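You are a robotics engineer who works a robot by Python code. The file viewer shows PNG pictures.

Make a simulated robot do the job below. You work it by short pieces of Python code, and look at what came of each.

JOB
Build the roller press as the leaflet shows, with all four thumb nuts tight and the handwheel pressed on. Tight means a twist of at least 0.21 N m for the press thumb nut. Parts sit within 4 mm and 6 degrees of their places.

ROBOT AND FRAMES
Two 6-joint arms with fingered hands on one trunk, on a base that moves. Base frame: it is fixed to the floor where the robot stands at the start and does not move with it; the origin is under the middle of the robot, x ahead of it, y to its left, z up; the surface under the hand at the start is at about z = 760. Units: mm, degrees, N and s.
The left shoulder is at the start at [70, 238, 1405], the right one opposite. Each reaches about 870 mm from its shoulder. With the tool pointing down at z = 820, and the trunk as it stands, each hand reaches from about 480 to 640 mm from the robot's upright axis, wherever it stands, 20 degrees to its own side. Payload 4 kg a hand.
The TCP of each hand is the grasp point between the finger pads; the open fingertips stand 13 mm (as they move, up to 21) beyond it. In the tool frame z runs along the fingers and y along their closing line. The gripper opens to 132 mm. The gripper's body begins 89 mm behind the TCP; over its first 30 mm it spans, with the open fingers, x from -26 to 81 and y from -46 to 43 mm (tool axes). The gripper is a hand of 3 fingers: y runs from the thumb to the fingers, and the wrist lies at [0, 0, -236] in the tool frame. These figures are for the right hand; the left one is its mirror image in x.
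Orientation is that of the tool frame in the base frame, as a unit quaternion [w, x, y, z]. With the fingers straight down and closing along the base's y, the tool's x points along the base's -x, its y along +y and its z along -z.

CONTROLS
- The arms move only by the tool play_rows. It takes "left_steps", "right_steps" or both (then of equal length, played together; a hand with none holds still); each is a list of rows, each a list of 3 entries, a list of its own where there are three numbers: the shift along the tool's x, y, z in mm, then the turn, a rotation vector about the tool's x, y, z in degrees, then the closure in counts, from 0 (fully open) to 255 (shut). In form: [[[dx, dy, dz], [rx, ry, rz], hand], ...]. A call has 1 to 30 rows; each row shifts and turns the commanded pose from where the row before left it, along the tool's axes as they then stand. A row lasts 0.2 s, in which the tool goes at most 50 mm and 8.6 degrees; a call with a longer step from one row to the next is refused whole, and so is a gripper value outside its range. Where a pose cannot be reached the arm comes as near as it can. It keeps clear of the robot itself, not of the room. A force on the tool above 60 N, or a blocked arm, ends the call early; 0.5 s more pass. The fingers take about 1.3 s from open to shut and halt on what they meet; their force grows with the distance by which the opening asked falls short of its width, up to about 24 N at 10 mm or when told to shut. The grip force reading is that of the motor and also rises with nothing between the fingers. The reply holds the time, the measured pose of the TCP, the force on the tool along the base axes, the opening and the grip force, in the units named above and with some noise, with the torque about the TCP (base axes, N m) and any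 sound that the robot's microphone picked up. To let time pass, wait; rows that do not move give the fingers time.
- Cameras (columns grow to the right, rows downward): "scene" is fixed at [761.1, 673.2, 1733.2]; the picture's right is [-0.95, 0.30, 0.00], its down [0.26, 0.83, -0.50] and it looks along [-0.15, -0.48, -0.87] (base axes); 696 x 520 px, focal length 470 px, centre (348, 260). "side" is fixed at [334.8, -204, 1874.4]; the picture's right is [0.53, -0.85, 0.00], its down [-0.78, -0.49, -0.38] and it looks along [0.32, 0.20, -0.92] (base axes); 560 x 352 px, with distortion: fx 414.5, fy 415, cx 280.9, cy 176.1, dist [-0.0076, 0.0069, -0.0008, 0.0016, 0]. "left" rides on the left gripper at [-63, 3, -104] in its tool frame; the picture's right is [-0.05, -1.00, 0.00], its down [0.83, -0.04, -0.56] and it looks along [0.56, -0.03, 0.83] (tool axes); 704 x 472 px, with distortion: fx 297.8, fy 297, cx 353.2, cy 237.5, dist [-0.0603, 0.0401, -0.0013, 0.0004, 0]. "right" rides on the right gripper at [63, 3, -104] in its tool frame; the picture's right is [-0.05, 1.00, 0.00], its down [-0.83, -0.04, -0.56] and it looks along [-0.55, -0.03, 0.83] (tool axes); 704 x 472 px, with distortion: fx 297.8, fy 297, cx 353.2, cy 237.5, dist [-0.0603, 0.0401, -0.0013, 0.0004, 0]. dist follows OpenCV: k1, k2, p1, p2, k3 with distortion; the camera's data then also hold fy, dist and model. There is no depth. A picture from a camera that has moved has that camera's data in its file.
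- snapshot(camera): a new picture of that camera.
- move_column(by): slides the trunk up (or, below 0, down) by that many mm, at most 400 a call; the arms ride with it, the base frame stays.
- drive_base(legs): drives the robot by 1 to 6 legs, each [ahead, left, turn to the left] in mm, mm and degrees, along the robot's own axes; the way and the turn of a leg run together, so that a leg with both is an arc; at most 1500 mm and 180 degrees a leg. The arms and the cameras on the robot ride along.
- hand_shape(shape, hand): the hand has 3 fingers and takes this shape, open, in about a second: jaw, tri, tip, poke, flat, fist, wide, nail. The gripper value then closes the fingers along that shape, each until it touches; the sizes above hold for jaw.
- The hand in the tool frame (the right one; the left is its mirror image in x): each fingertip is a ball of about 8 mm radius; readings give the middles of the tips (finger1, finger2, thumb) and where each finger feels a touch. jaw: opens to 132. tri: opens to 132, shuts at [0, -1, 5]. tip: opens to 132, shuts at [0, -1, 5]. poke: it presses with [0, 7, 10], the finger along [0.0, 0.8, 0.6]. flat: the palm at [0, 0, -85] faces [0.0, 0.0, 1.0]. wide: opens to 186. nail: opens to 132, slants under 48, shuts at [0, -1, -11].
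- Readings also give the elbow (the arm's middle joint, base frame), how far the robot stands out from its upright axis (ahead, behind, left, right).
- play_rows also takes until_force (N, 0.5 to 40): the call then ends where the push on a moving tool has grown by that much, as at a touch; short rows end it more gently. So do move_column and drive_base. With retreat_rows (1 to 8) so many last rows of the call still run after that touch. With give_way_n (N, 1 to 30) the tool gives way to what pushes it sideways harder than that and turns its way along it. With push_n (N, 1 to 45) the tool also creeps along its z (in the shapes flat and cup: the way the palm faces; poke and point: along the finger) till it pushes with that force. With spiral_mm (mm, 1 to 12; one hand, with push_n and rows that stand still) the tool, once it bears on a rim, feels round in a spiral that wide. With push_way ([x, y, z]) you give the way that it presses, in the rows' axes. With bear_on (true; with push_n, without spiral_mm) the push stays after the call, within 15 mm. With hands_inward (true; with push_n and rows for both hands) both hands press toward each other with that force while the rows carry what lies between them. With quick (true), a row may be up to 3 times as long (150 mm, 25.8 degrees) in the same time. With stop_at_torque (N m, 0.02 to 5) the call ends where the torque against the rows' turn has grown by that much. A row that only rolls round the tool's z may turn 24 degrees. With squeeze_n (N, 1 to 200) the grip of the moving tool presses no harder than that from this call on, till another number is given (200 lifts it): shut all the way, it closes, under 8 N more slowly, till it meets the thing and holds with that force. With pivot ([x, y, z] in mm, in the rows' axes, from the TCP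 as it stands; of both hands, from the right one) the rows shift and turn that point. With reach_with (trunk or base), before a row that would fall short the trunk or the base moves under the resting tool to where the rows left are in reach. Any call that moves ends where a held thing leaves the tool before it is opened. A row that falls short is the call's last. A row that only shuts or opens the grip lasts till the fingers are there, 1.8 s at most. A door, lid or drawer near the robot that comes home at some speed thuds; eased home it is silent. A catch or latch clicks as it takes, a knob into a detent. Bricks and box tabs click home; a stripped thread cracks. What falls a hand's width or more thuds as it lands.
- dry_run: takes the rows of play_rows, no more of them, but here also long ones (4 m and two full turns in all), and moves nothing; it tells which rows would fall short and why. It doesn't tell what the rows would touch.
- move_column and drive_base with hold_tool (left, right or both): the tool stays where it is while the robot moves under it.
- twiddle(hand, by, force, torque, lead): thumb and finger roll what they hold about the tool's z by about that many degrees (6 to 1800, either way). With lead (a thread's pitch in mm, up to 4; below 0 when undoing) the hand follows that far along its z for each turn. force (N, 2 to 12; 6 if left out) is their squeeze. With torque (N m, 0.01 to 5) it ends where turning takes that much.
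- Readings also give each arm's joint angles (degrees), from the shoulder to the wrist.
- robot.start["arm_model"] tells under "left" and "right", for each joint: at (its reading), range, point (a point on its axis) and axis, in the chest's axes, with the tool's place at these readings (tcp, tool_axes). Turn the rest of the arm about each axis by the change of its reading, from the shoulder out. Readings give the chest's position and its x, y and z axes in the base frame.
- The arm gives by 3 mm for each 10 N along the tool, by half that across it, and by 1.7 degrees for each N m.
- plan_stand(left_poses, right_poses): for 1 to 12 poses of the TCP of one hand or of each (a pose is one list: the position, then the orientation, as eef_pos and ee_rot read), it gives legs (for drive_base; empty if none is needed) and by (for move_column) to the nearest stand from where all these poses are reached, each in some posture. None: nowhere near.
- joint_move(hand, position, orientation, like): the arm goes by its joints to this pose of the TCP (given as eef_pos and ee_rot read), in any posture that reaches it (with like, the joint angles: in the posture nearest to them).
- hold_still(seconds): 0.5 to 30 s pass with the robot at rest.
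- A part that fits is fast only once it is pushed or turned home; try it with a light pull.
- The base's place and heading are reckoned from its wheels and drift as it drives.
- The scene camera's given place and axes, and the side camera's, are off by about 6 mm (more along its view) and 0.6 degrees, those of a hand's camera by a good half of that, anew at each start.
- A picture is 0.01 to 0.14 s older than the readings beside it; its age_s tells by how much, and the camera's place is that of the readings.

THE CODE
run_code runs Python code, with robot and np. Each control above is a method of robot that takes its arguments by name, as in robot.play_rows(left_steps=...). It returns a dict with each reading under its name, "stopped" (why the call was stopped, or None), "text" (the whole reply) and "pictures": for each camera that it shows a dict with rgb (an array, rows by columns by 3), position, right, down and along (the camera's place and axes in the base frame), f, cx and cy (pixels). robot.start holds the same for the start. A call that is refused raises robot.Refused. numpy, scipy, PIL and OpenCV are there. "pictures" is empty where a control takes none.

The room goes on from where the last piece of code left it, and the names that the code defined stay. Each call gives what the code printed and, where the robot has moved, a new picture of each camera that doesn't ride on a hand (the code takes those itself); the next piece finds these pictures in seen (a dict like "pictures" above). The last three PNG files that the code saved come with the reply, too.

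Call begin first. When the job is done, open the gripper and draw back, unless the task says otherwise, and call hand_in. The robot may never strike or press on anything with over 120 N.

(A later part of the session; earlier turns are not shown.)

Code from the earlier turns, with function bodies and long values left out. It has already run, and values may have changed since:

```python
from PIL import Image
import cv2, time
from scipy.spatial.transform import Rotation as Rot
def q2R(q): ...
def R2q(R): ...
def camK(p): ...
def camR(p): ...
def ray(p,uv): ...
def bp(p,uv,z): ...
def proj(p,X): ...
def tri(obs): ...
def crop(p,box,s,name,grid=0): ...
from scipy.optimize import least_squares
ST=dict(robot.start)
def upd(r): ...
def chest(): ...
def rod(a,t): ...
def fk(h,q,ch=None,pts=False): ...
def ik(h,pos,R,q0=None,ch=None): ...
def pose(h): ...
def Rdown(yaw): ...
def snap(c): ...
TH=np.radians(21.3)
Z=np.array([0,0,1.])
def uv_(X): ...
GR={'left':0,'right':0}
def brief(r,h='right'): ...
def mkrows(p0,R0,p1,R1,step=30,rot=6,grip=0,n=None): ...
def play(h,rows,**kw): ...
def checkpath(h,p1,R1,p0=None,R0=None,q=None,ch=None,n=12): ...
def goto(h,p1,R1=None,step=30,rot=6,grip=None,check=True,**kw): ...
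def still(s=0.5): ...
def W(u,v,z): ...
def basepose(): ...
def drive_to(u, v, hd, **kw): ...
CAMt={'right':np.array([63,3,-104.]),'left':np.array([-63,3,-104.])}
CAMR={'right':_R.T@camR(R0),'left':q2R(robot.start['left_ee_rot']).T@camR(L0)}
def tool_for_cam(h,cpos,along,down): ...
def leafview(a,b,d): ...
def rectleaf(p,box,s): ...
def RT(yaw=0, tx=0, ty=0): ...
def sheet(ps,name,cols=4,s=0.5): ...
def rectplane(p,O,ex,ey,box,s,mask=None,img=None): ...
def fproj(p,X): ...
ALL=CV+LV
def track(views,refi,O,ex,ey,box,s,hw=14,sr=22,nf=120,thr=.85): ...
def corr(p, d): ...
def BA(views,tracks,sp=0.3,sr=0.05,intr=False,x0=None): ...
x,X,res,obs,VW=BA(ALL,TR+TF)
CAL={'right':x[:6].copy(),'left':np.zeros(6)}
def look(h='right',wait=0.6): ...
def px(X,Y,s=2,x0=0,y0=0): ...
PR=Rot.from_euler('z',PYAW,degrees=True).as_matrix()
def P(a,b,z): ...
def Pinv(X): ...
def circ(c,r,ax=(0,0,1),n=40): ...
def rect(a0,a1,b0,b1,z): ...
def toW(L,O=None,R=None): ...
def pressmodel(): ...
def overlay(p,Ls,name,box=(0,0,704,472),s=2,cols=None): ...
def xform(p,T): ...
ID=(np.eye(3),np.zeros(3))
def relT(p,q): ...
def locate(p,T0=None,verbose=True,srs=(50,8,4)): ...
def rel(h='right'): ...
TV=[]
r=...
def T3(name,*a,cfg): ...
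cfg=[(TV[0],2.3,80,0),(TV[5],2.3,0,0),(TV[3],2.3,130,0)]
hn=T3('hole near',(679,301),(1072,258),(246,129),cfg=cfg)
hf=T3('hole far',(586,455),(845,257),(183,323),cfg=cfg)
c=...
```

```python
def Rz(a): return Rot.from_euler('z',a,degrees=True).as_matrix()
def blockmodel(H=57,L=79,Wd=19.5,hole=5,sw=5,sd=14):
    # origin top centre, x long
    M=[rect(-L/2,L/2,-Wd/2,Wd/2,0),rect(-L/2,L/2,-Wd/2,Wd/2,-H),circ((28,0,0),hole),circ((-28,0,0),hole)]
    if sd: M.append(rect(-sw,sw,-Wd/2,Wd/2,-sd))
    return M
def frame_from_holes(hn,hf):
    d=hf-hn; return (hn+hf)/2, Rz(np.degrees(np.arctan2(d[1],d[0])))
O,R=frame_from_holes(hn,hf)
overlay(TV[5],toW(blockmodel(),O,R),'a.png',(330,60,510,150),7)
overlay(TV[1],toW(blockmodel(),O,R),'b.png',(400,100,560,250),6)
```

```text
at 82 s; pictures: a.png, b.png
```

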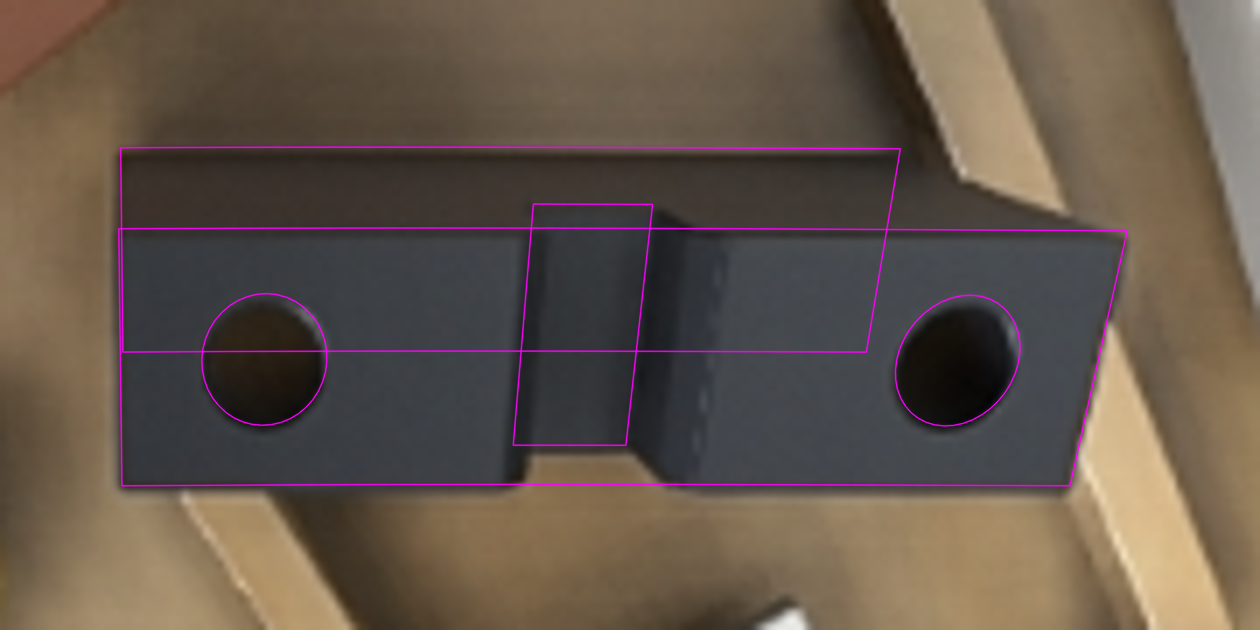

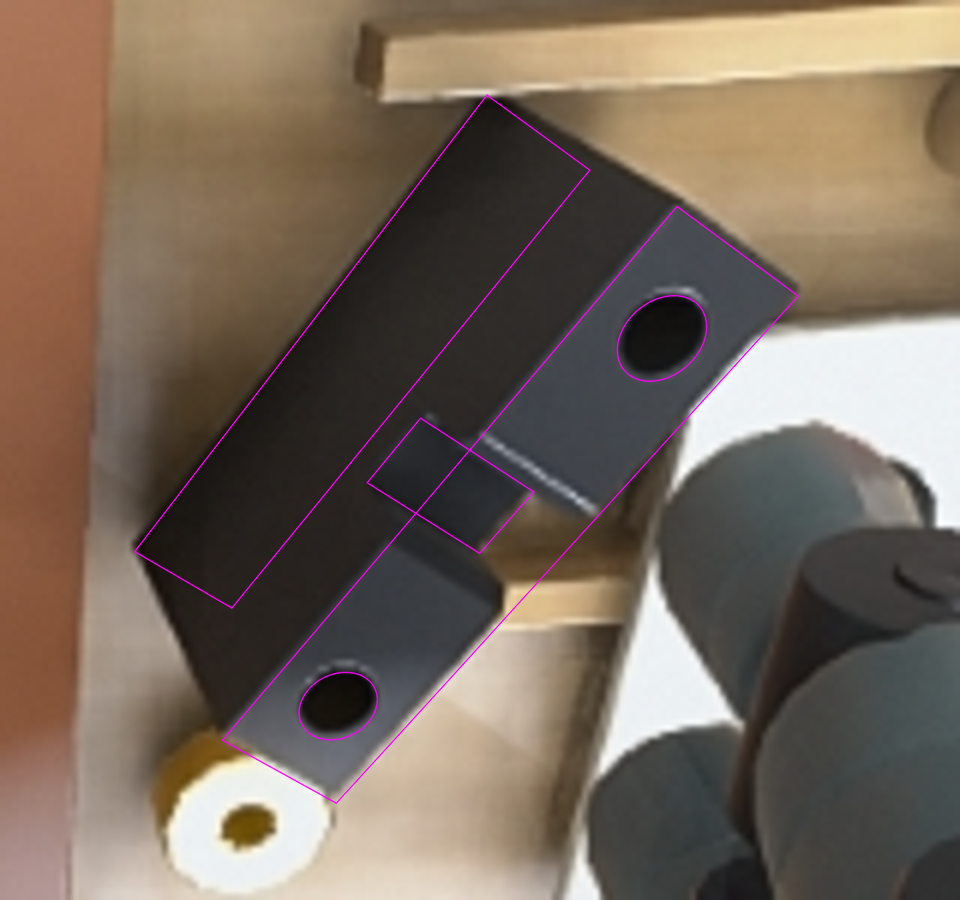

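```python
def yaw_of(R): return np.degrees(np.arctan2(R[1,0],R[0,0]))-np.degrees(TH)
yA=yaw_of(R);print(yA,uv_(O))
r=goto('right',O+Z*60,RT(yA),rot=7);brief(r)
def grip(g,h='right',n=1,**kw):
    return play(h,[[[0,0,0],[0,0,0],int(g)]]*n,**kw)
JT={}
for g in (60,100,140,170,200,220,255,175):
    r=grip(g,n=2);JT[g]=(ST['right_width'],ST['right_fingertips']);print(g,JT[g],ST['right_grip_force'])
A=look()
overlay(A,toW(blockmodel(),O,R),'a.png')
print(r['text'])
```

```text
-33.12348373387248 [650.07  23.97 824.21]
t=85.4 stop=None p=[596.4 259.3 883.2] uvz=[649.85  24.94 883.2 ] F=[0.0, -0.2, -0.4] T=[0.01, 0.01, 0.0] w=131.8 g=0.0
60 (102.0, [[11.7, 57.9, 5.8], [-11.5, 58.6, 6.1], [-0.3, -58.9, 5.1]]) 0.0
100 (79.1, [[12.3, 47.4, 5.3], [-11.9, 47.2, 5.3], [0.4, -49.6, 4.0]]) 0.1
140 (58.4, [[11.9, 36.3, 4.9], [-12.0, 37.0, 4.9], [0.1, -39.6, 3.8]]) 0.1
170 (42.5, [[11.8, 30.1, 5.6], [-11.5, 29.1, 5.3], [-0.1, -31.6, 3.5]]) 0.0
200 (28.0, [[12.4, 19.9, 3.6], [-12.6, 19.9, 3.9], [0.5, -20.6, 3.0]]) 0.1
220 (18.1, [[11.9, 16.9, 4.8], [-12.4, 16.8, 4.6], [-0.3, -18.4, 3.5]]) 0.1
255 (0.2, [[11.8, 2.7, 4.3], [-11.8, 1.9, 4.4], [0.6, -0.5, 2.1]]) 23.7
175 (41.9, [[12.6, 29.5, 5.0], [-12.9, 28.5, 5.6], [-0.1, -31.0, 4.1]]) 0.2
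t: 96.1
left_eef_pos: [-91.2, 515.7, 1067.2]
left_ee_rot: [0.0, -0.526, 0.85, -0.002]
left_wrist_force: [-0.4, 0.0, -0.1]
left_mean force: [0.09, -0.05, 0.15]
left_ft_torque: [0.01, -0.02, -0.01]
left_width: 131.8
left_grip_force: 0.1
left_shape: jaw
left_fingertips: [[-12.2, 74.0, 5.5], [12.0, 74.2, 4.8], [0.2, -74.5, 3.8]]
left_joint angles: [-24.5, 93.2, 0.0, 124.7, 78.1, -68.3, 127.6]
left_elbow: [-339.4, 364.5, 1428.1]
right_eef_pos: [597.4, 260.0, 883.5]
right_ee_rot: [0.001, 0.1, 0.995, 0.0]
right_wrist_force: [0.6, -0.1, -0.5]
right_mean force: [0.28, 0.17, -0.26]
right_ft_torque: [-0.01, 0.0, -0.02]
right_width: 41.9
right_grip_force: 0.2
right_shape: jaw
right_fingertips: [[12.6, 29.5, 5.0], [-12.9, 28.5, 5.6], [-0.1, -31.0, 4.1]]
right_joint angles: [2.0, 15.7, 0.0, 94.1, 15.7, -95.9, -13.8]
right_elbow: [454.1, -26.4, 1117.0]
right joints allow a turn about the tool's z of: [180.0, -150.0]
trunk travel left (down, up): [-870.0, 70.0]
robot x, y, heading: [112.5, 21.6, 63.5]
stands out: [498.0, 269.0, 628.0, 381.0]
chest position: [112.2, 22.2, 1423.2]
chest axes: [[0.4458, 0.8951, -0.0017], [-0.8951, 0.4458, -0.0006], [0.0002, 0.0018, 1.0]]
at 97 s; pictures: scene, side, a.png
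```

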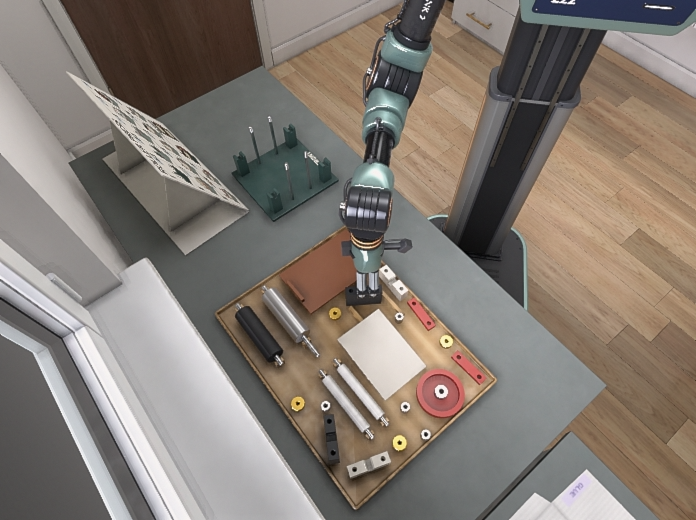

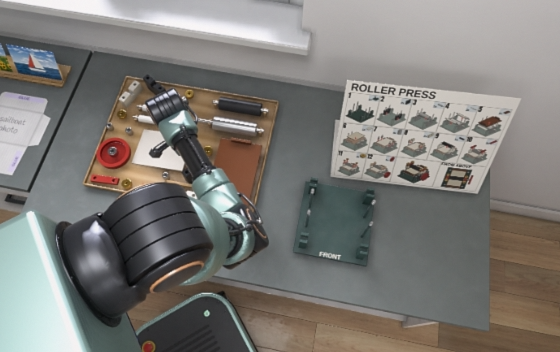

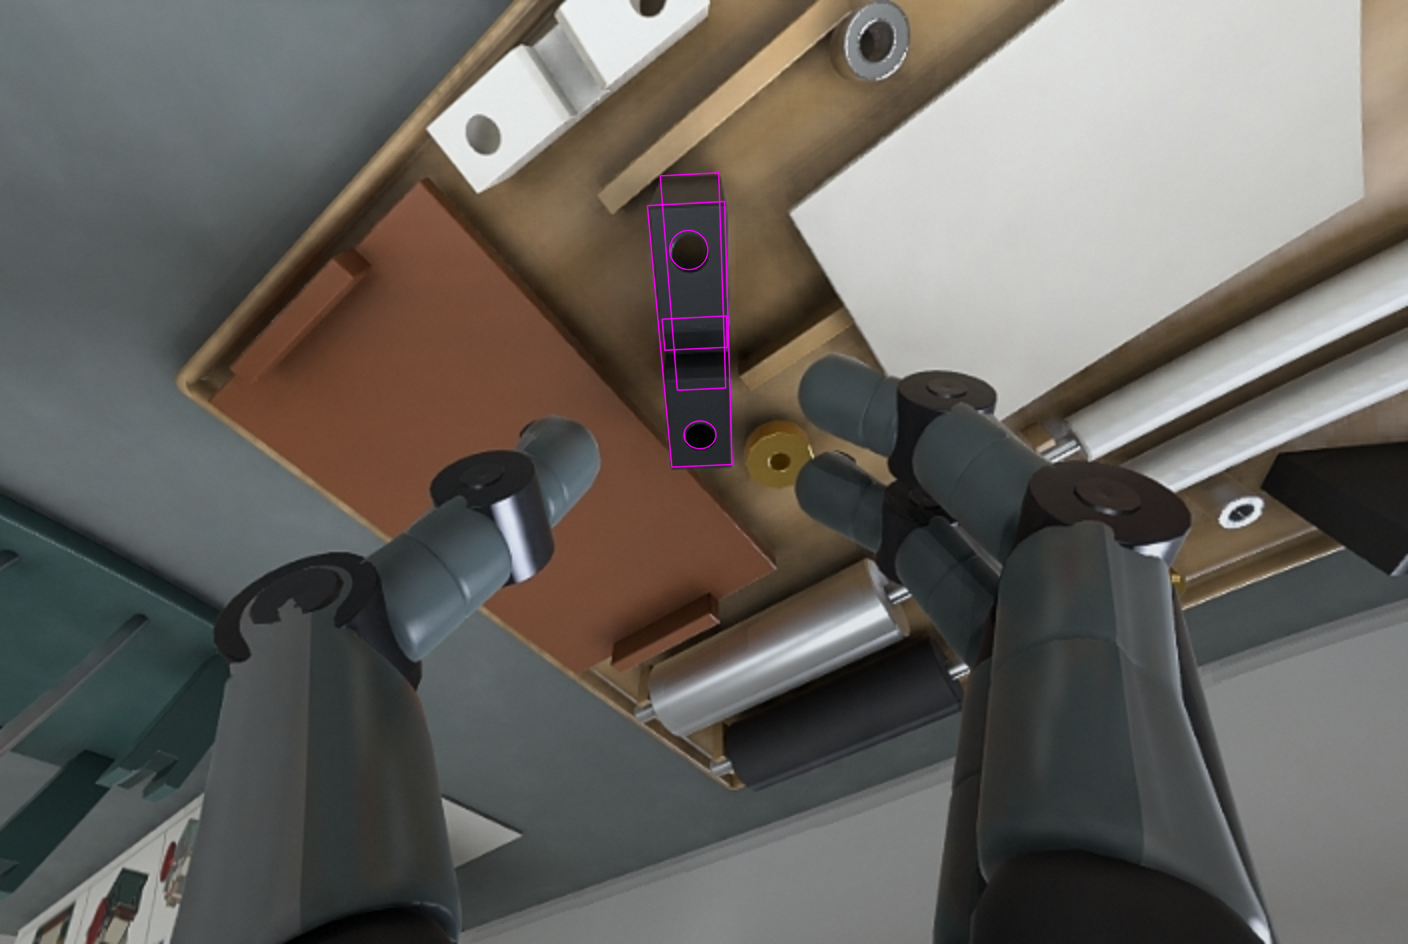

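```python
def fine(h,p1,R1,tol=.4,n=3,**kw):
    r=None
    for i in range(n):
        p0,R0_=pose(h);e=np.linalg.norm(p1-p0);ea=np.degrees(np.linalg.norm(Rot.from_matrix(R0_.T@R1).as_rotvec()))
        if e<tol and ea<.25: break
        r=play(h,mkrows(p0,R0_,p1,R1,10,3,GR[h])+[[[0,0,0],[0,0,0],GR[h]]],**kw)
        if r['stopped']: break
    return r
def tips(h='right'): print(ST[h+'_width'],ST[h+'_grip_force'],ST[h+'_fingertips'],{k:v for k,v in LAST.items() if 'touch' in k or 'feel' in k or 'sound' in k})
LAST={}
def upd(r):
    global LAST
    LAST=r
    for k,v in r.items():
        if k not in('pictures',): ST[k]=v
    for l in r['text'].split('\n'):
        if any(w in l.lower() for w in('sound','heard','microphone')): print('  !!',l)
    return r
tgt=O-Z*15
r=goto('right',tgt+Z*20,RT(yA),step=15);brief(r)
r=goto('right',tgt,RT(yA),step=5,until_force=6);brief(r)
fine('right',tgt,RT(yA));brief(r)
r=grip(255,n=3);tips();print(r['text'])
G0=look()
```

```text
t=97.9 stop=None p=[595.9 256.6 829.8] uvz=[648.41  22.61 829.8 ] F=[0.2, -0.4, 0.6] T=[0.01, -0.01, -0.01] w=41.9 g=0.0
t=99.3 stop=None p=[597.4 260.1 808.7] uvz=[651.07  25.33 808.7 ] F=[1.4, 0.1, 0.3] T=[-0.04, 0.01, 0.03] w=41.9 g=0.1
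t=100.8 stop=None p=[596.5 258.3 810.7] uvz=[649.58  23.98 810.7 ] F=[-0.1, 0.6, -0.2] T=[0.0, 0.04, -0.02] w=41.9 g=0.0
16.6 24.1 [[12.1, 16.2, 5.3], [-11.9, 15.0, 5.0], [0.3, -15.0, 3.4]] {'right_touch': [[12.7, 10.3, 5.0], [-12.1, 10.3, 4.8], [-0.1, -10.3, 2.6]]}
t: 102.8
left_eef_pos: [-91.1, 515.7, 1067.2]
left_ee_rot: [0.0, -0.526, 0.85, -0.002]
left_wrist_force: [0.2, 0.3, 0.5]
left_mean force: [-0.08, -0.06, 0.01]
left_ft_torque: [0.0, -0.02, 0.04]
left_width: 131.8
left_grip_force: 0.1
left_shape: jaw
left_fingertips: [[-12.2, 74.0, 5.5], [12.0, 74.2, 4.8], [0.2, -74.5, 3.8]]
left_joint angles: [-24.5, 93.2, 0.0, 124.7, 78.1, -68.3, 127.6]
left_elbow: [-339.4, 364.5, 1428.1]
right_eef_pos: [596.6, 258.2, 810.2]
right_ee_rot: [0.001, 0.104, 0.995, 0.002]
right_wrist_force: [0.4, 0.0, 0.5]
right_mean force: [0.1, -0.05, 0.02]
right_ft_torque: [-0.02, 0.01, 0.0]
right_width: 16.6
right_grip_force: 24.1
right_shape: jaw
right_fingertips: [[12.1, 16.2, 5.3], [-11.9, 15.0, 5.0], [0.3, -15.0, 3.4]]
right_touch: [[12.7, 10.3, 5.0], [-12.1, 10.3, 4.8], [-0.1, -10.3, 2.6]]
right_joint angles: [3.1, 12.7, 0.0, 79.8, 12.7, -82.7, -16.7]
right_elbow: [440.5, -14.1, 1113.6]
right joints allow a turn about the tool's z of: [190.0, -150.0]
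trunk travel left (down, up): [-870.0, 70.0]
robot x, y, heading: [112.5, 21.6, 63.5]
stands out: [489.0, 269.0, 628.0, 369.0]
chest position: [112.3, 22.3, 1423.2]
chest axes: [[0.4458, 0.8951, -0.0018], [-0.8951, 0.4458, -0.0006], [0.0002, 0.0019, 1.0]]
at 103 s; pictures: scene, side
```

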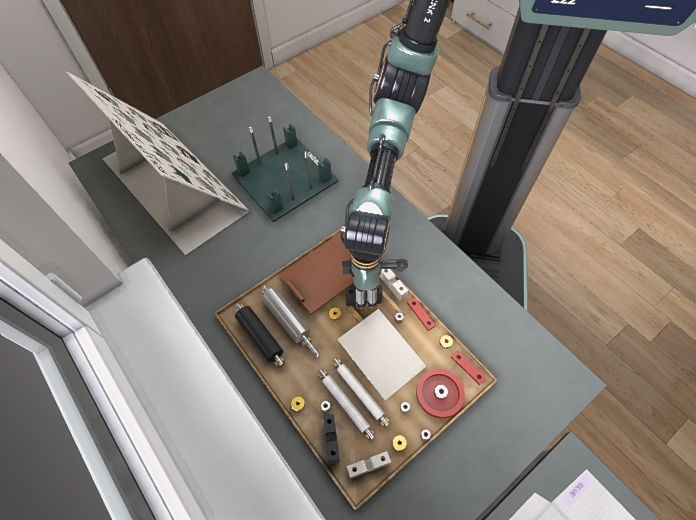

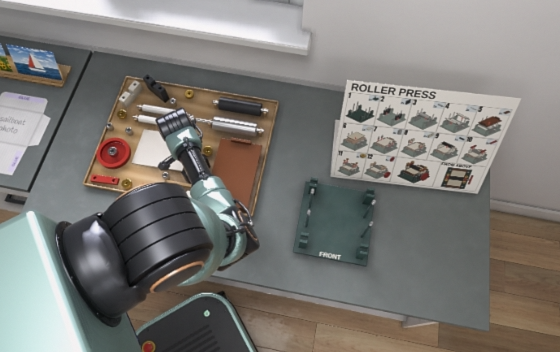

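```python
def inhand(O,R,tcp): p,Rt=tcp; return Rt.T@(O-p),Rt.T@R
def fromhand(H,tcp): p,Rt=tcp; return p+Rt@H[0],Rt@H[1]
H=inhand(O,R,G0['tcp'])
p,Rt=pose('right')
r=goto('right',p+Z*25,step=6);brief(r)
r=goto('right',p+Z*130,step=20);brief(r)
A=look(wait=1);print(ST['right_mean force']);tips()
a=overlay(G0,toW(blockmodel(),O,R),None,(250,60,450,370),3.2)
b=overlay(A,toW(blockmodel(),*fromhand(H,A['tcp'])),None,(250,60,450,370),3.2)
Image.fromarray(np.hstack([a,b])).save('a.png')
```

```text
t=104.9 stop=None p=[597.6 258.7 836.5] uvz=[650.75  23.95 836.5 ] F=[-0.7, 0.2, -0.7] T=[0.02, -0.01, -0.02] w=16.6 g=23.9
   right_touch [[11.9, 9.8, 4.8], [-12.5, 9.8, 5.7], [-0.2, -9.7, 2.6]]
t=106.4 stop=None p=[597.4 257.  939.7] uvz=[649.95  22.44 939.7 ] F=[-0.6, -0.3, -0.4] T=[-0.01, 0.01, 0.01] w=16.7 g=24.3
   right_touch [[12.3, 9.7, 4.9], [-12.4, 10.8, 4.9], [-0.1, -10.1, 2.7]]
[-0.02, 0.27, -1.21]
16.7 24.0 [[12.1, 16.2, 5.3], [-11.9, 15.0, 5.0], [0.3, -15.0, 3.4]] {'right_touch': [[11.1, 10.1, 4.8], [-12.2, 10.3, 5.2], [0.3, -10.2, 3.0]]}
at 107 s; pictures: scene, side, a.png
```

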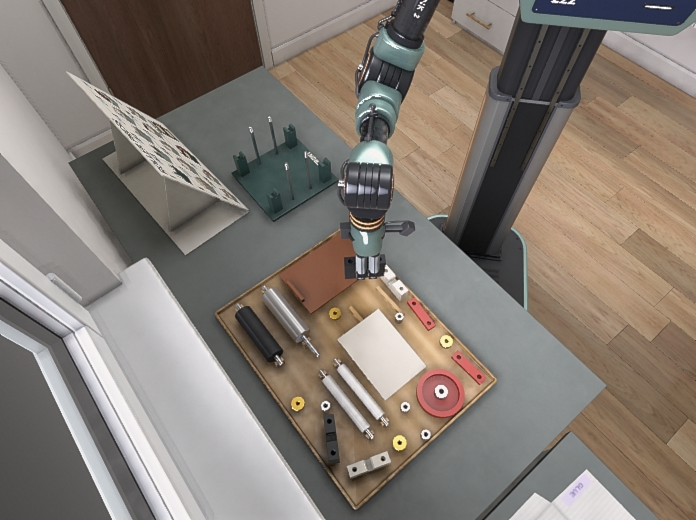

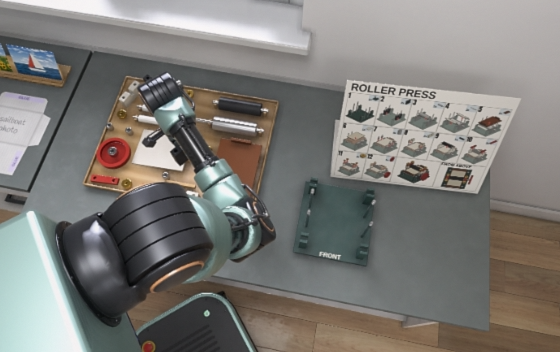

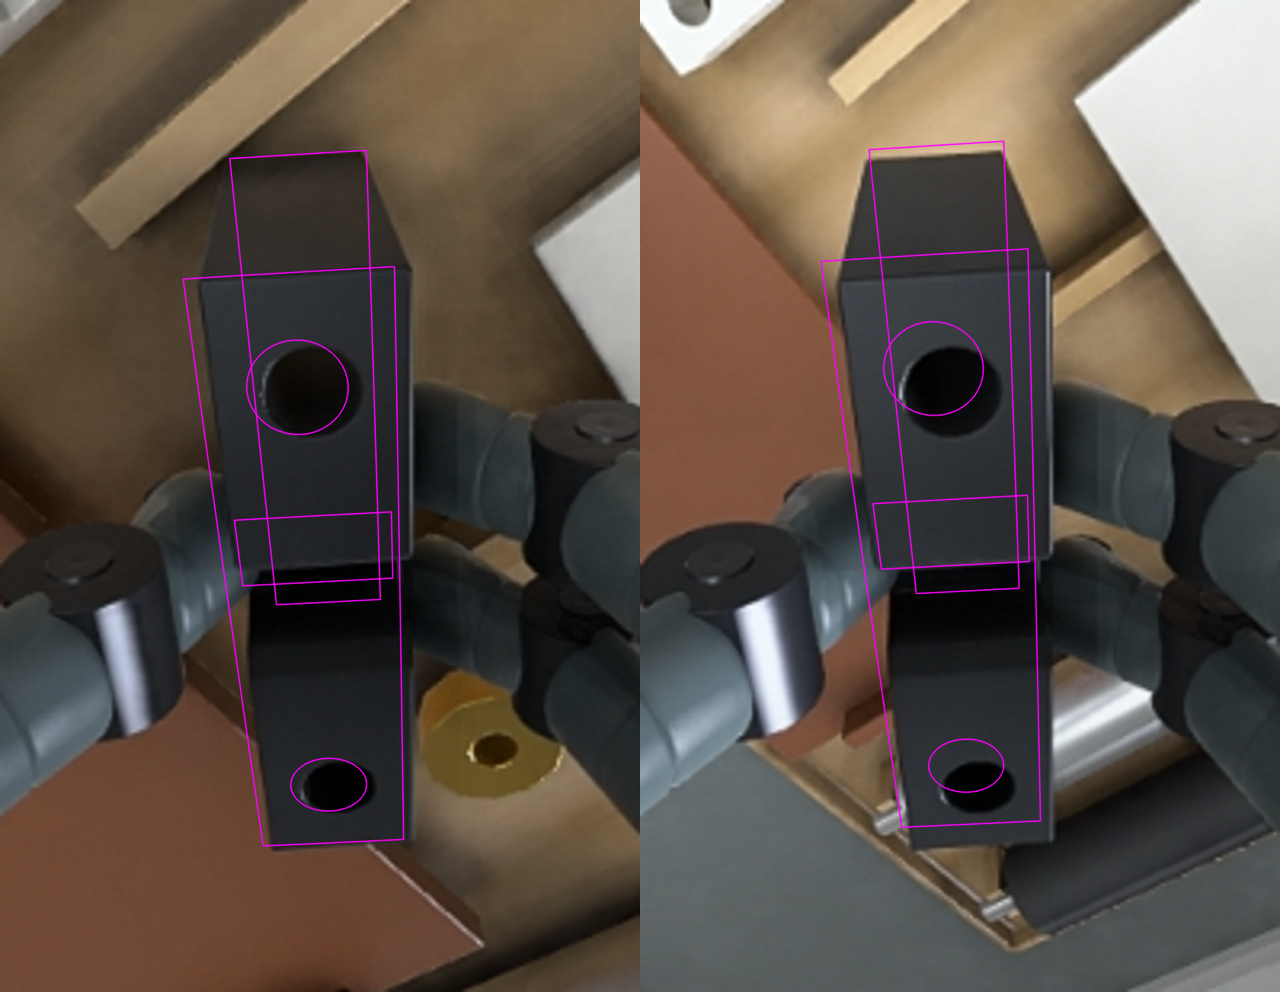

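```python
for i in range(8):
    r=still(0.5);p,Rt=pose('right');s=robot.snapshot(camera='right');c=s['pictures']['right']
    print(p,ST['right_ee_rot'],c['position'],np.round(c['along'],4).tolist(),Rt.T@(c['position']-p),fk('right',ST['right_joint angles'])[0])
print([k for k in s])
```

```text
[597.5 257.2 939.3] [0.002, 0.104, 0.995, 0.002] [ 536.9  273.3 1045.6] [0.5399, -0.1419, -0.8297] [  62.24    3.69 -106.51] [596.54 254.89 940.46]
[597.5 257.2 939.3] [0.002, 0.104, 0.995, 0.002] [ 536.9  273.2 1045.6] [0.5399, -0.142, -0.8297] [  62.22    3.59 -106.51] [596.54 254.89 940.46]
[597.6 257.2 939.3] [0.002, 0.104, 0.995, 0.002] [ 536.9  273.2 1045.6] [0.54, -0.142, -0.8296] [  62.32    3.57 -106.51] [596.54 254.89 940.46]
[597.6 257.2 939.3] [0.002, 0.104, 0.995, 0.002] [ 536.9  273.2 1045.6] [0.54, -0.142, -0.8296] [  62.32    3.57 -106.51] [596.54 254.89 940.46]
[597.6 257.2 939.3] [0.002, 0.104, 0.995, 0.002] [ 536.9  273.2 1045.6] [0.54, -0.142, -0.8296] [  62.32    3.57 -106.51] [596.54 254.89 940.46]
[597.5 257.2 939.3] [0.002, 0.104, 0.995, 0.002] [ 536.9  273.2 1045.6] [0.54, -0.142, -0.8296] [  62.22    3.59 -106.51] [596.54 254.89 940.46]
[597.5 257.2 939.3] [0.002, 0.104, 0.995, 0.002] [ 536.9  273.2 1045.6] [0.54, -0.142, -0.8296] [  62.22    3.59 -106.51] [596.54 254.89 940.46]
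[597.5 257.2 939.3] [0.002, 0.104, 0.995, 0.002] [ 536.9  273.2 1045.6] [0.54, -0.142, -0.8297] [  62.22    3.59 -106.51] [596.54 254.89 940.46]
['stopped', 'text', 'taken', 'pictures']
at 111 s; pictures: scene, side
```

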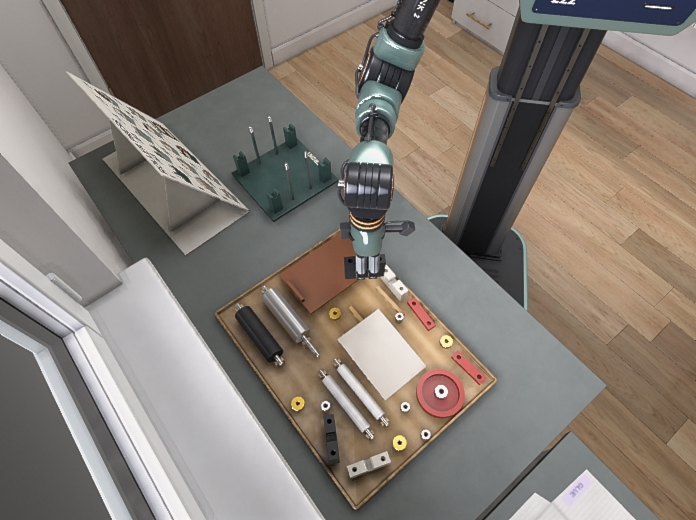

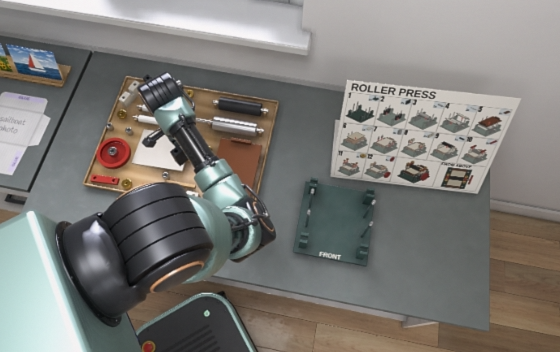

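```python
rows=[]
for i,p in enumerate(ALL):
    v=VW[i];tp,tR=p['tcp']
    c0=corr(p,CAL['right'])
    rows.append(np.r_[tR.T@(p['position']-tp),tR.T@(v['position']-tp),tR.T@(v['position']-c0['position']),np.degrees(Rot.from_matrix(tR.T@camR(v)@CAMR['right'].T).as_rotvec())])
rows=np.array(rows);print(rows);print(rows.mean(0));print(rows.std(0))
```

```text
[[  62.22    2.74 -105.51   64.06    4.15 -102.96    0.31   -0.25    0.61   -0.49    0.21   -0.16]
 [  62.98    2.09 -103.16   64.7     3.91 -101.47    0.19    0.15   -0.26   -0.44   -0.03   -0.15]
 [  61.91    1.72 -105.     63.53    4.26 -102.82    0.09    0.87    0.24   -0.39    0.04   -0.17]
 [  62.71    3.64 -104.36   64.38    5.11 -102.49    0.14   -0.22   -0.06   -0.5     0.09   -0.05]
 [  63.85    2.83 -103.3    65.5     4.56 -101.63    0.13    0.07   -0.27   -0.37   -0.01    0.  ]
 [  63.79    4.16 -105.05   64.79    4.85 -102.52   -0.53   -0.99    0.59   -0.43   -0.07   -0.01]
 [  63.1     2.57 -103.87   64.65    4.35 -101.89    0.02    0.1     0.05   -0.5     0.12   -0.1 ]
 [  63.25    3.01 -103.43   64.51    4.76 -101.97   -0.26    0.07   -0.48   -0.54   -0.06   -0.01]
 [  62.95    4.2  -103.42   64.34    5.58 -101.24   -0.13   -0.29    0.25   -0.36    0.05   -0.08]
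 [  63.89    2.85 -103.97   65.44    4.52 -102.02    0.02   -0.      0.01   -0.4     0.09   -0.07]
 [  62.08    2.97 -104.     64.06    4.76 -102.45    0.44    0.13   -0.39   -0.32    0.1    -0.18]
 [  64.08    2.79 -103.72   65.57    4.76 -101.76   -0.04    0.3     0.02   -0.4     0.01   -0.08]
 [  64.03    3.5  -104.31   65.39    4.59 -102.37   -0.17   -0.59   -0.     -0.33    0.01   -0.13]
 [  64.73    3.26 -104.89   65.37    4.55 -102.25   -0.87   -0.39    0.7    -0.52   -0.06   -0.07]
 [  61.84    0.7  -104.01   63.72    3.74 -102.51    0.35    1.37   -0.44   -0.5     0.03   -0.09]
 [  63.16    3.65 -104.28   63.92    5.41 -102.11   -0.77    0.09    0.23   -0.37    0.1    -0.13]
 [  62.76    1.85 -104.49   64.19    3.89 -102.45   -0.08    0.37    0.1    -0.4     0.13    0.04]
 [  61.37    4.84 -104.11   63.02    6.36 -102.43    0.12   -0.15   -0.25   -0.4     0.14   -0.1 ]]
[  63.04    2.96 -104.16   64.51    4.67 -102.18   -0.06    0.04    0.04   -0.43    0.05   -0.08]
[0.89 0.96 0.63 0.72 0.63 0.45 0.35 0.5  0.35 0.07 0.08 0.06]
at 111 s; pictures: none, as the robot has not moved
```

```python
from scipy.ndimage import map_coordinates
CAMR['right']=Rot.from_matrix([p['tcp'][1].T@camR(p) for p in ALL]).mean().as_matrix()
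def look(h='right',wait=0.6):
    still(wait); p=snap(h); Rt=camR(p)@CAMR[h].T
    p['tcp']=(p['position']-Rt@CAMt[h],Rt); p['q']=list(ST[h+'_joint angles']); p['base']=list(ST['robot x, y, heading']); return corr(p,CAL[h])
def seg(a,b,n=None):
    a=np.array(a,float);b=np.array(b,float);return np.linspace(a,b,n or max(4,int(np.linalg.norm(b-a)/1.5)))
def edgefit(views,M,O,R,sig=(3,3,3,3,3,3),srs=(7,4,2.5,1.5),ming=3.,masks=None,verbose=True):
    # M: list of polylines in the part frame (or a function(O,R,view)); prior sigma in the part frame
    if isinstance(views,dict): views=[views]
    IM=[cv2.GaussianBlur(v['rgb'].astype(np.float32),(0,0),.7) for v in views]
    x=np.zeros(6);sig=np.array(sig,float)
    def PO_(x): return O+R@x[:3],R@Rot.from_rotvec(np.radians(x[3:])).as_matrix()
    for sr in srs:
        o,r_=PO_(x);D=[]
        for vi,v in enumerate(views):
            Xs=[];Ns=[]
            for l in (M(o,r_,v) if callable(M) else M):
                uv=fproj(v,o+l@r_.T);t=np.gradient(uv,axis=0);t/=np.linalg.norm(t,axis=1)[:,None]+1e-9
                Xs.append(l);Ns.append(np.c_[-t[:,1],t[:,0]])
            Xs=np.concatenate(Xs);Ns=np.concatenate(Ns);uv=fproj(v,o+Xs@r_.T)
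            ss=np.arange(-sr-.5,sr+.51,.25);pp=uv[:,None]+ss[None,:,None]*Ns[:,None]
            pr=np.stack([map_coordinates(IM[vi][...,c],[pp[...,1],pp[...,0]],order=1,mode='nearest') for c in range(3)],-1)
            g=np.linalg.norm(pr[:,4:]-pr[:,:-4],axis=-1)/np.sqrt(3);s2=ss[2:-2]
            k=(g*np.exp(-.5*(s2/(sr*1.0))**2)).argmax(1)
            for _ in range(3):
                i=np.arange(len(k));kk=np.clip(k,1,len(s2)-2);k=kk+np.argmax(np.stack([g[i,kk-1],g[i,kk],g[i,kk+1]],1),1)-1
            ok=(g[np.arange(len(k)),k]>ming)&(k>0)&(k<len(s2)-1)&(uv[:,0]>3)&(uv[:,0]<700)&(uv[:,1]>3)&(uv[:,1]<468)
            if masks is not None: ok&=masks[np.clip(uv[:,1],0,471).astype(int),np.clip(uv[:,0],0,703).astype(int)]>0
            D.append((v,Xs[ok],Ns[ok],(uv+s2[k][:,None]*Ns)[ok]))
        def f(x):
            o,r_=PO_(x)
            return np.concatenate([((fproj(v,o+X@r_.T)-t)*N).sum(1)/max(.4,sr/4) for v,X,N,t in D if len(X)]+[x/sig*2])
        s=least_squares(f,x,loss='cauchy');x=s.x
    if verbose: print('fit',x,'n',sum(len(d[1]) for d in D),'med',np.median(np.abs(s.fun[:-6])*.4).round(2))
    return PO_(x)
def blockedges(H=57,L=79,Wd=19.5,hole=5):
    a=L/2;b=Wd/2
    return [seg((-a,-b+1,0),(-a,b-1,0)),seg((a,-b+1,0),(a,b-1,0)),seg((-a,-b,0),(-9,-b,0)),seg((-a,b,0),(-9,b,0)),seg((9,-b,0),(a,-b,0)),seg((9,b,0),(a,b,0)),circ((28,0,0),hole),circ((-28,0,0),hole),seg((-a,-b+1,-H),(-a,b-1,-H),20),seg((-a,-b,-2),(-a,-b,-H+1)),seg((-a,b,-2),(-a,b,-H+1))]
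A=look()
o,r_=edgefit(A,blockedges(),*fromhand(H,A['tcp']))
H=inhand(o,r_,A['tcp']);print(H[0],np.degrees(Rot.from_matrix(H[1]@np.diag([-1,1,-1])).as_rotvec()))
overlay(A,toW(blockedges(),o,r_),'a.png',(270,80,430,350),4)
```

```text
fit [ 0.36  0.43  0.57 -0.96  0.38 -0.16] n 269 med 0.25
[ -0.69   0.74 -14.58] [1.2  0.47 0.05]
at 112 s; pictures: scene, side, a.png
```

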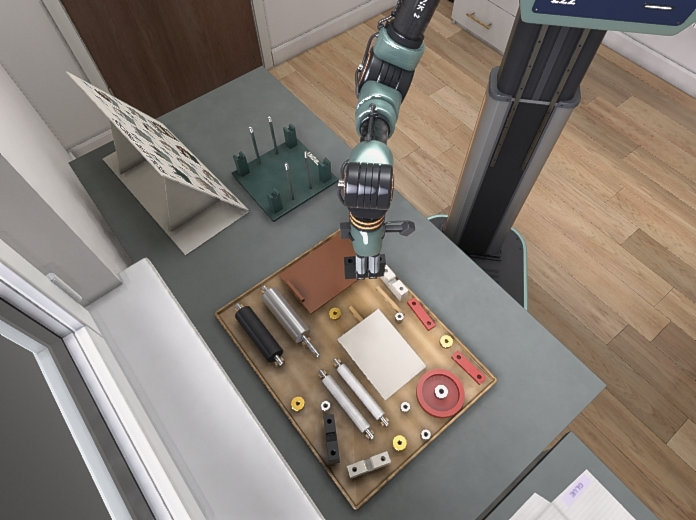

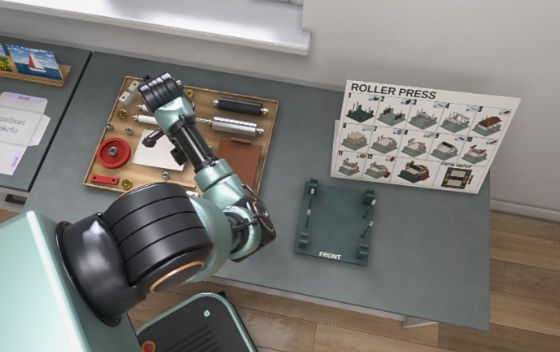

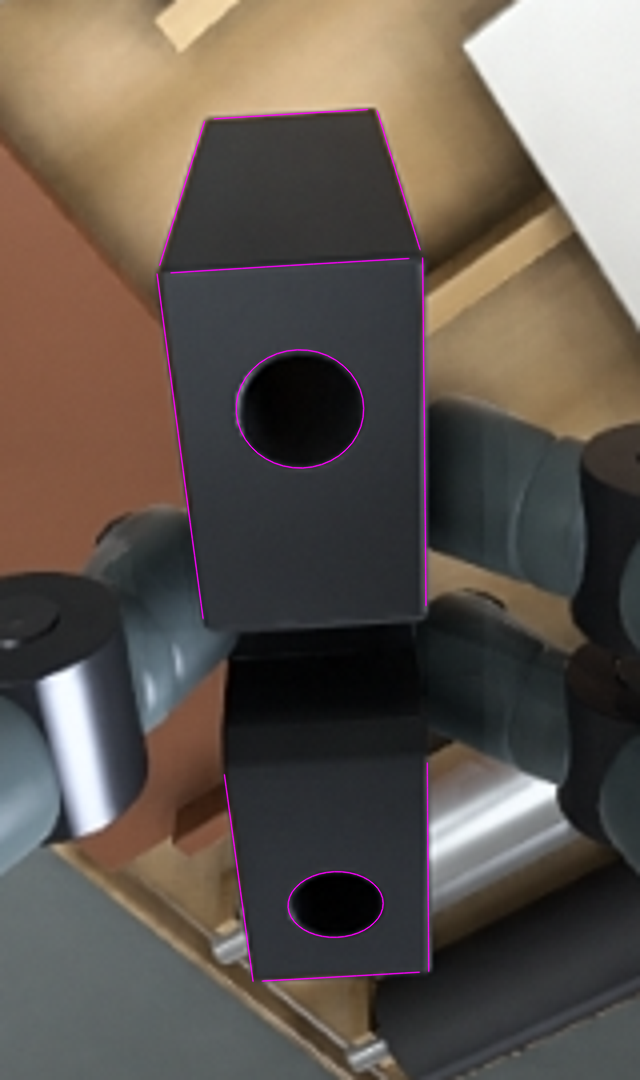

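```python
r=upd(robot.move_column(by=50));brief(r)
r=drive_to(111,-19,0)
r=goto('right',P(0,-77,215),RT(0),rot=7);brief(r)
WC=ID
def see(h='right',wait=.6,verbose=True):
    global WC
    A=look(h,wait);q,T=locate(A,WC,verbose)
    if q is None: return xform(A,WC)
    WC=T;return q
A=see()
o,r_=edgefit(A,blockedges(),*fromhand(H,A['tcp']));H=inhand(o,r_,A['tcp']);print(H[0],Pinv(o))
overlay(A,pressmodel()+toW(blockedges(),o,r_),'a.png')
```

```text
t=113.3 stop=None p=[596.6 258.8 990.2] uvz=[649.86  24.41 990.2 ] F=[-0.1, 0.1, -1.5] T=[0.0, 0.0, -0.03] w=16.4 g=23.7
   right_touch [[11.7, 10.0, 3.8], [-12.9, 9.5, 5.6], [-0.5, -10.2, 4.4]]
base [109.95 -21.08   0.  ] -0.40000000000000213 None
t=118.2 stop=None p=[ 716.5 -222.6  989.9] uvz=[ 586.7  -467.66  989.9 ] F=[0.1, -0.7, -1.6] T=[0.01, 0.01, -0.02] w=16.4 g=24.2
   right_touch [[12.3, 10.4, 3.8], [-11.6, 10.4, 4.5], [0.1, -10.1, 3.5]]
locate n 86 med 0.05 shift at tcp [-1.32 -0.75  0.87] rot [ 0.09  0.05 -0.07]
fit [ 0.01 -0.    0.11  0.06 -0.13 -0.01] n 261 med 0.25
[ -0.7    0.74 -14.68] [  0.74 -76.64 231.71]
at 119 s; pictures: scene, side, a.png
```

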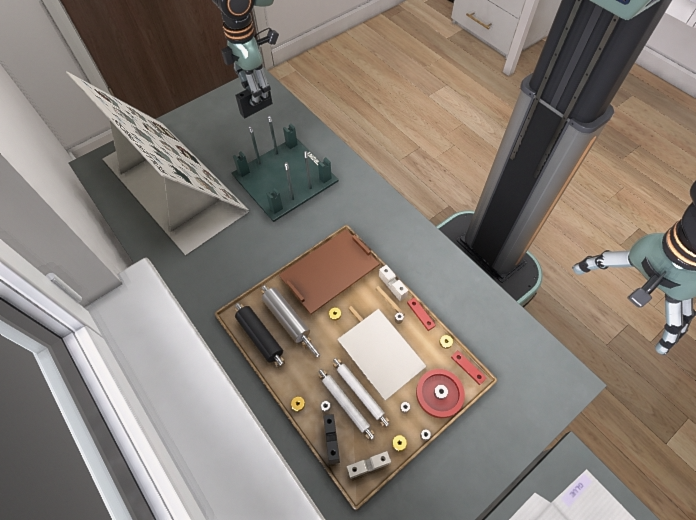

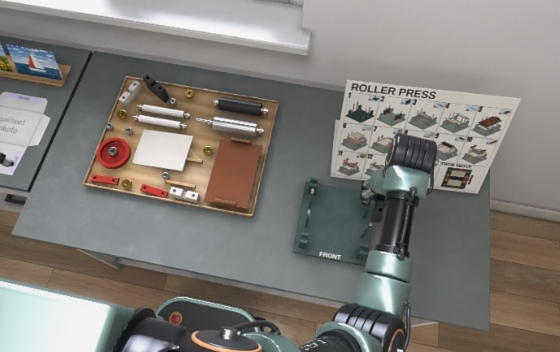

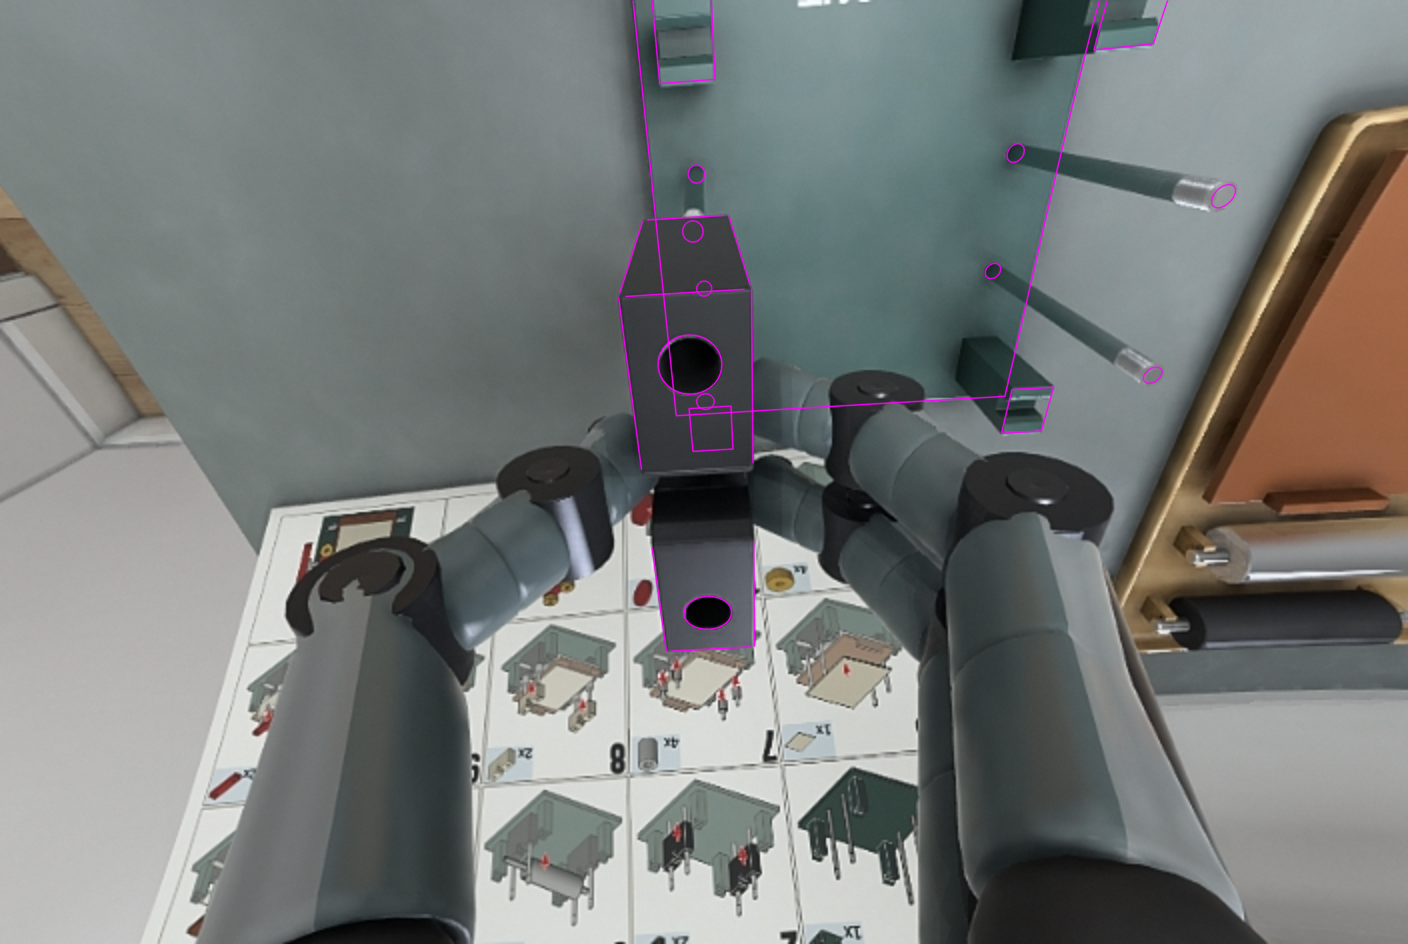

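```python
def tool_for(H,O,R): Rt=R@H[1].T; return O-Rt@H[0],Rt
def mv(A,p1,R1,h='right',step=15,rot=5,n=None,**kw):
    # relative move from the pose seen in A to (p1,R1), both in A's frame
    return play(h,mkrows(A['tcp'][0],A['tcp'][1],np.array(p1,float),R1,step,rot,GR[h],n),**kw)
def perr(A,H,O,R):
    o,r_=fromhand(H,A['tcp']); return (o-O)@PR,np.degrees(Rot.from_matrix(r_@R.T).as_rotvec())@PR
def align(H,O,R,h='right',tol=.3,atol=.2,n=5,A=None):
    for i in range(n):
        if A is None or i: A=see(h,verbose=False)
        e,a=perr(A,H,O,R);print('  err',e,a)
        if np.abs(e[:2]).max()<tol and abs(e[2])<3*tol and np.abs(a).max()<atol: break
        if i==n-1: break
        r=mv(A,*tool_for(H,O,R),h)
        if r['stopped']: brief(r,h);break
    return A
A=align(H,P(0,-77,134.4+57+4),PR)
o,r_=edgefit(A,blockedges(),*fromhand(H,A['tcp']));print(Pinv(o))
def F(h='right'): return np.array(ST.get(h+'_mean force',ST[h+'_wrist_force']))@PR
def down(A,d,h='right',step=3,f=4,**kw):
    p,Rt=A['tcp'];return mv(A,p-Z*d,Rt,h,step=step,until_force=f,**kw)
r=down(A,14,step=2);brief(r)
A=see();print(F(),perr(A,H,P(0,-77,57),PR))
overlay(A,pressmodel()+toW(blockedges(),*fromhand(H,A['tcp'])),'a.png',(200,0,650,350),2.5)
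```

```text
err [ 0.75  0.4  36.46] [-1.19  0.35 -0.82]
  err [-0.32 -0.79 -1.14] [-0.41 -0.07  0.13]
  err [ 0.62  0.75 -0.36] [0.28 0.04 0.13]
  err [-0.35 -0.07  0.24] [0.27 0.06 0.13]
  err [0.04 0.75 0.1 ] [-0.05 -0.21 -0.37]
fit [-0.01 -0.    0.03  0.05  0.    0.02] n 255 med 0.27
[  0.04 -76.25 195.53]
t=126.1 stop=None p=[ 715.9 -222.1  940.7] uvz=[ 586.32 -466.98  940.7 ] F=[0.1, -1.1, -1.0] T=[0.0, 0.03, 0.03] w=16.4 g=23.7
   right_touch [[11.2, 10.4, 3.9], [-11.7, 9.3, 3.4], [0.5, -10.3, 3.6]]
locate n 73 med 0.05 shift at tcp [-0.65 -0.98  0.05] rot [-0.04  0.03 -0.07]
[-0.72 -1.03 -0.91] (array([  0.1 ,   1.39, 124.68]), array([-0.1 , -0.22, -0.34]))
at 127 s; pictures: scene, side, a.png
```

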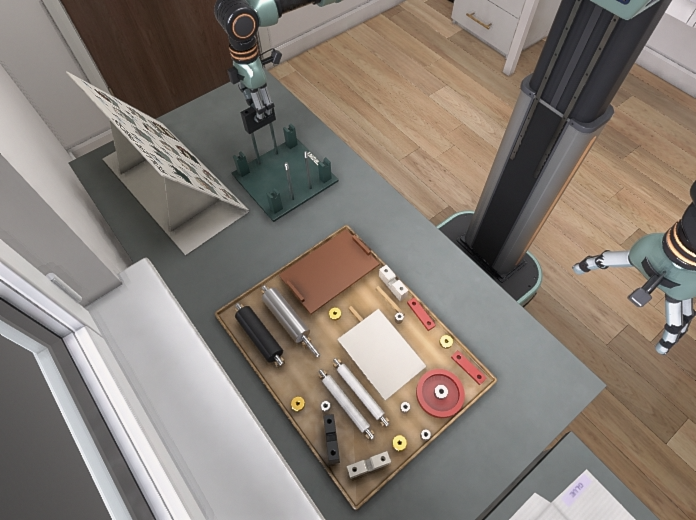

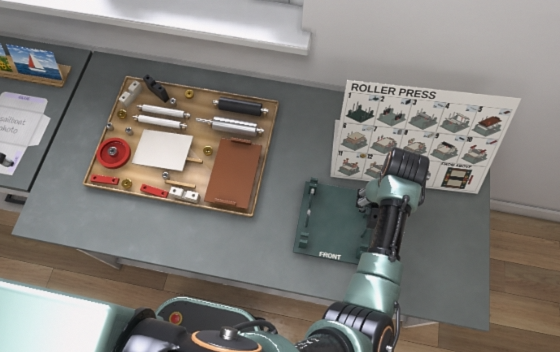

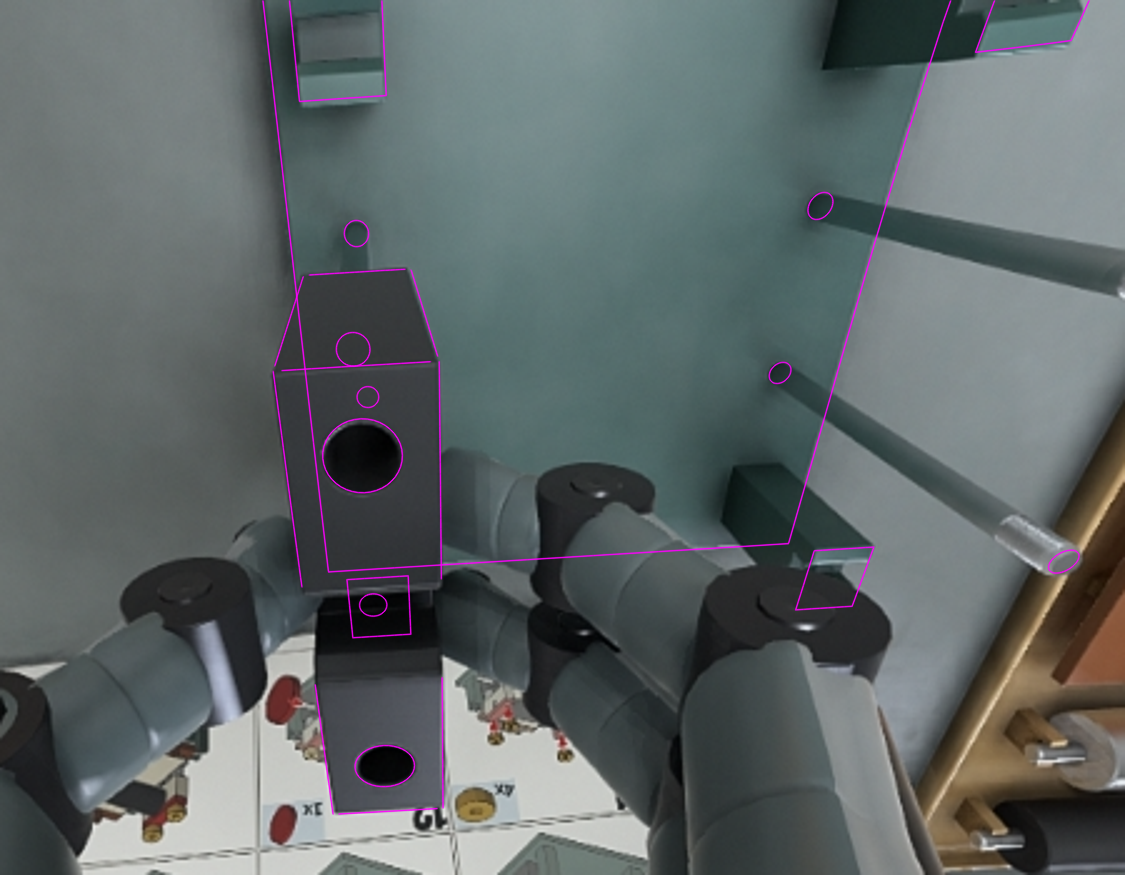

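```python
def slide(A,H,a,b,zs,R=None,h='right',f=5,step=4,gain=.8):
    R=PR if R is None else R
    for z in zs:
        o,r_=fromhand(H,A['tcp']);c=Pinv(o)
        t=np.array([c[0]+gain*(a-c[0]),c[1]+gain*(b-c[1]),z])
        r=mv(A,*tool_for(H,P(*t),R),h,step=step,until_force=f)
        A=see(h,verbose=False);print('z',z,r['stopped'],'F',F(h),'err',*perr(A,H,P(a,b,z),R))
        if r['stopped']: break
    return A
A=slide(A,H,0,-77,[175,150,120,90,67])
overlay(A,pressmodel()+toW(blockedges(),*fromhand(H,A['tcp'])),'a.png')
```

```text
z 175 None F [ 0.28 -0.03 -1.2 ] err [-1.47 -0.21  0.55] [0.22 0.15 0.17]
z 150 None F [ 0.05  0.66 -1.09] err [ 0.18 -0.34  0.78] [-0.12 -0.08  0.15]
z 120 None F [-0.19  1.29 -0.7 ] err [ 0.13 -0.42  0.83] [-0.15 -0.04  0.16]
z 90 None F [-0.04  0.48 -1.27] err [-0.39 -0.23 -1.38] [-0.15  0.09 -0.09]
z 67 None F [-2.16 -0.69 -0.91] err [0.55 0.26 0.32] [-0.17  0.12 -0.09]
at 139 s; pictures: scene, side, a.png
```

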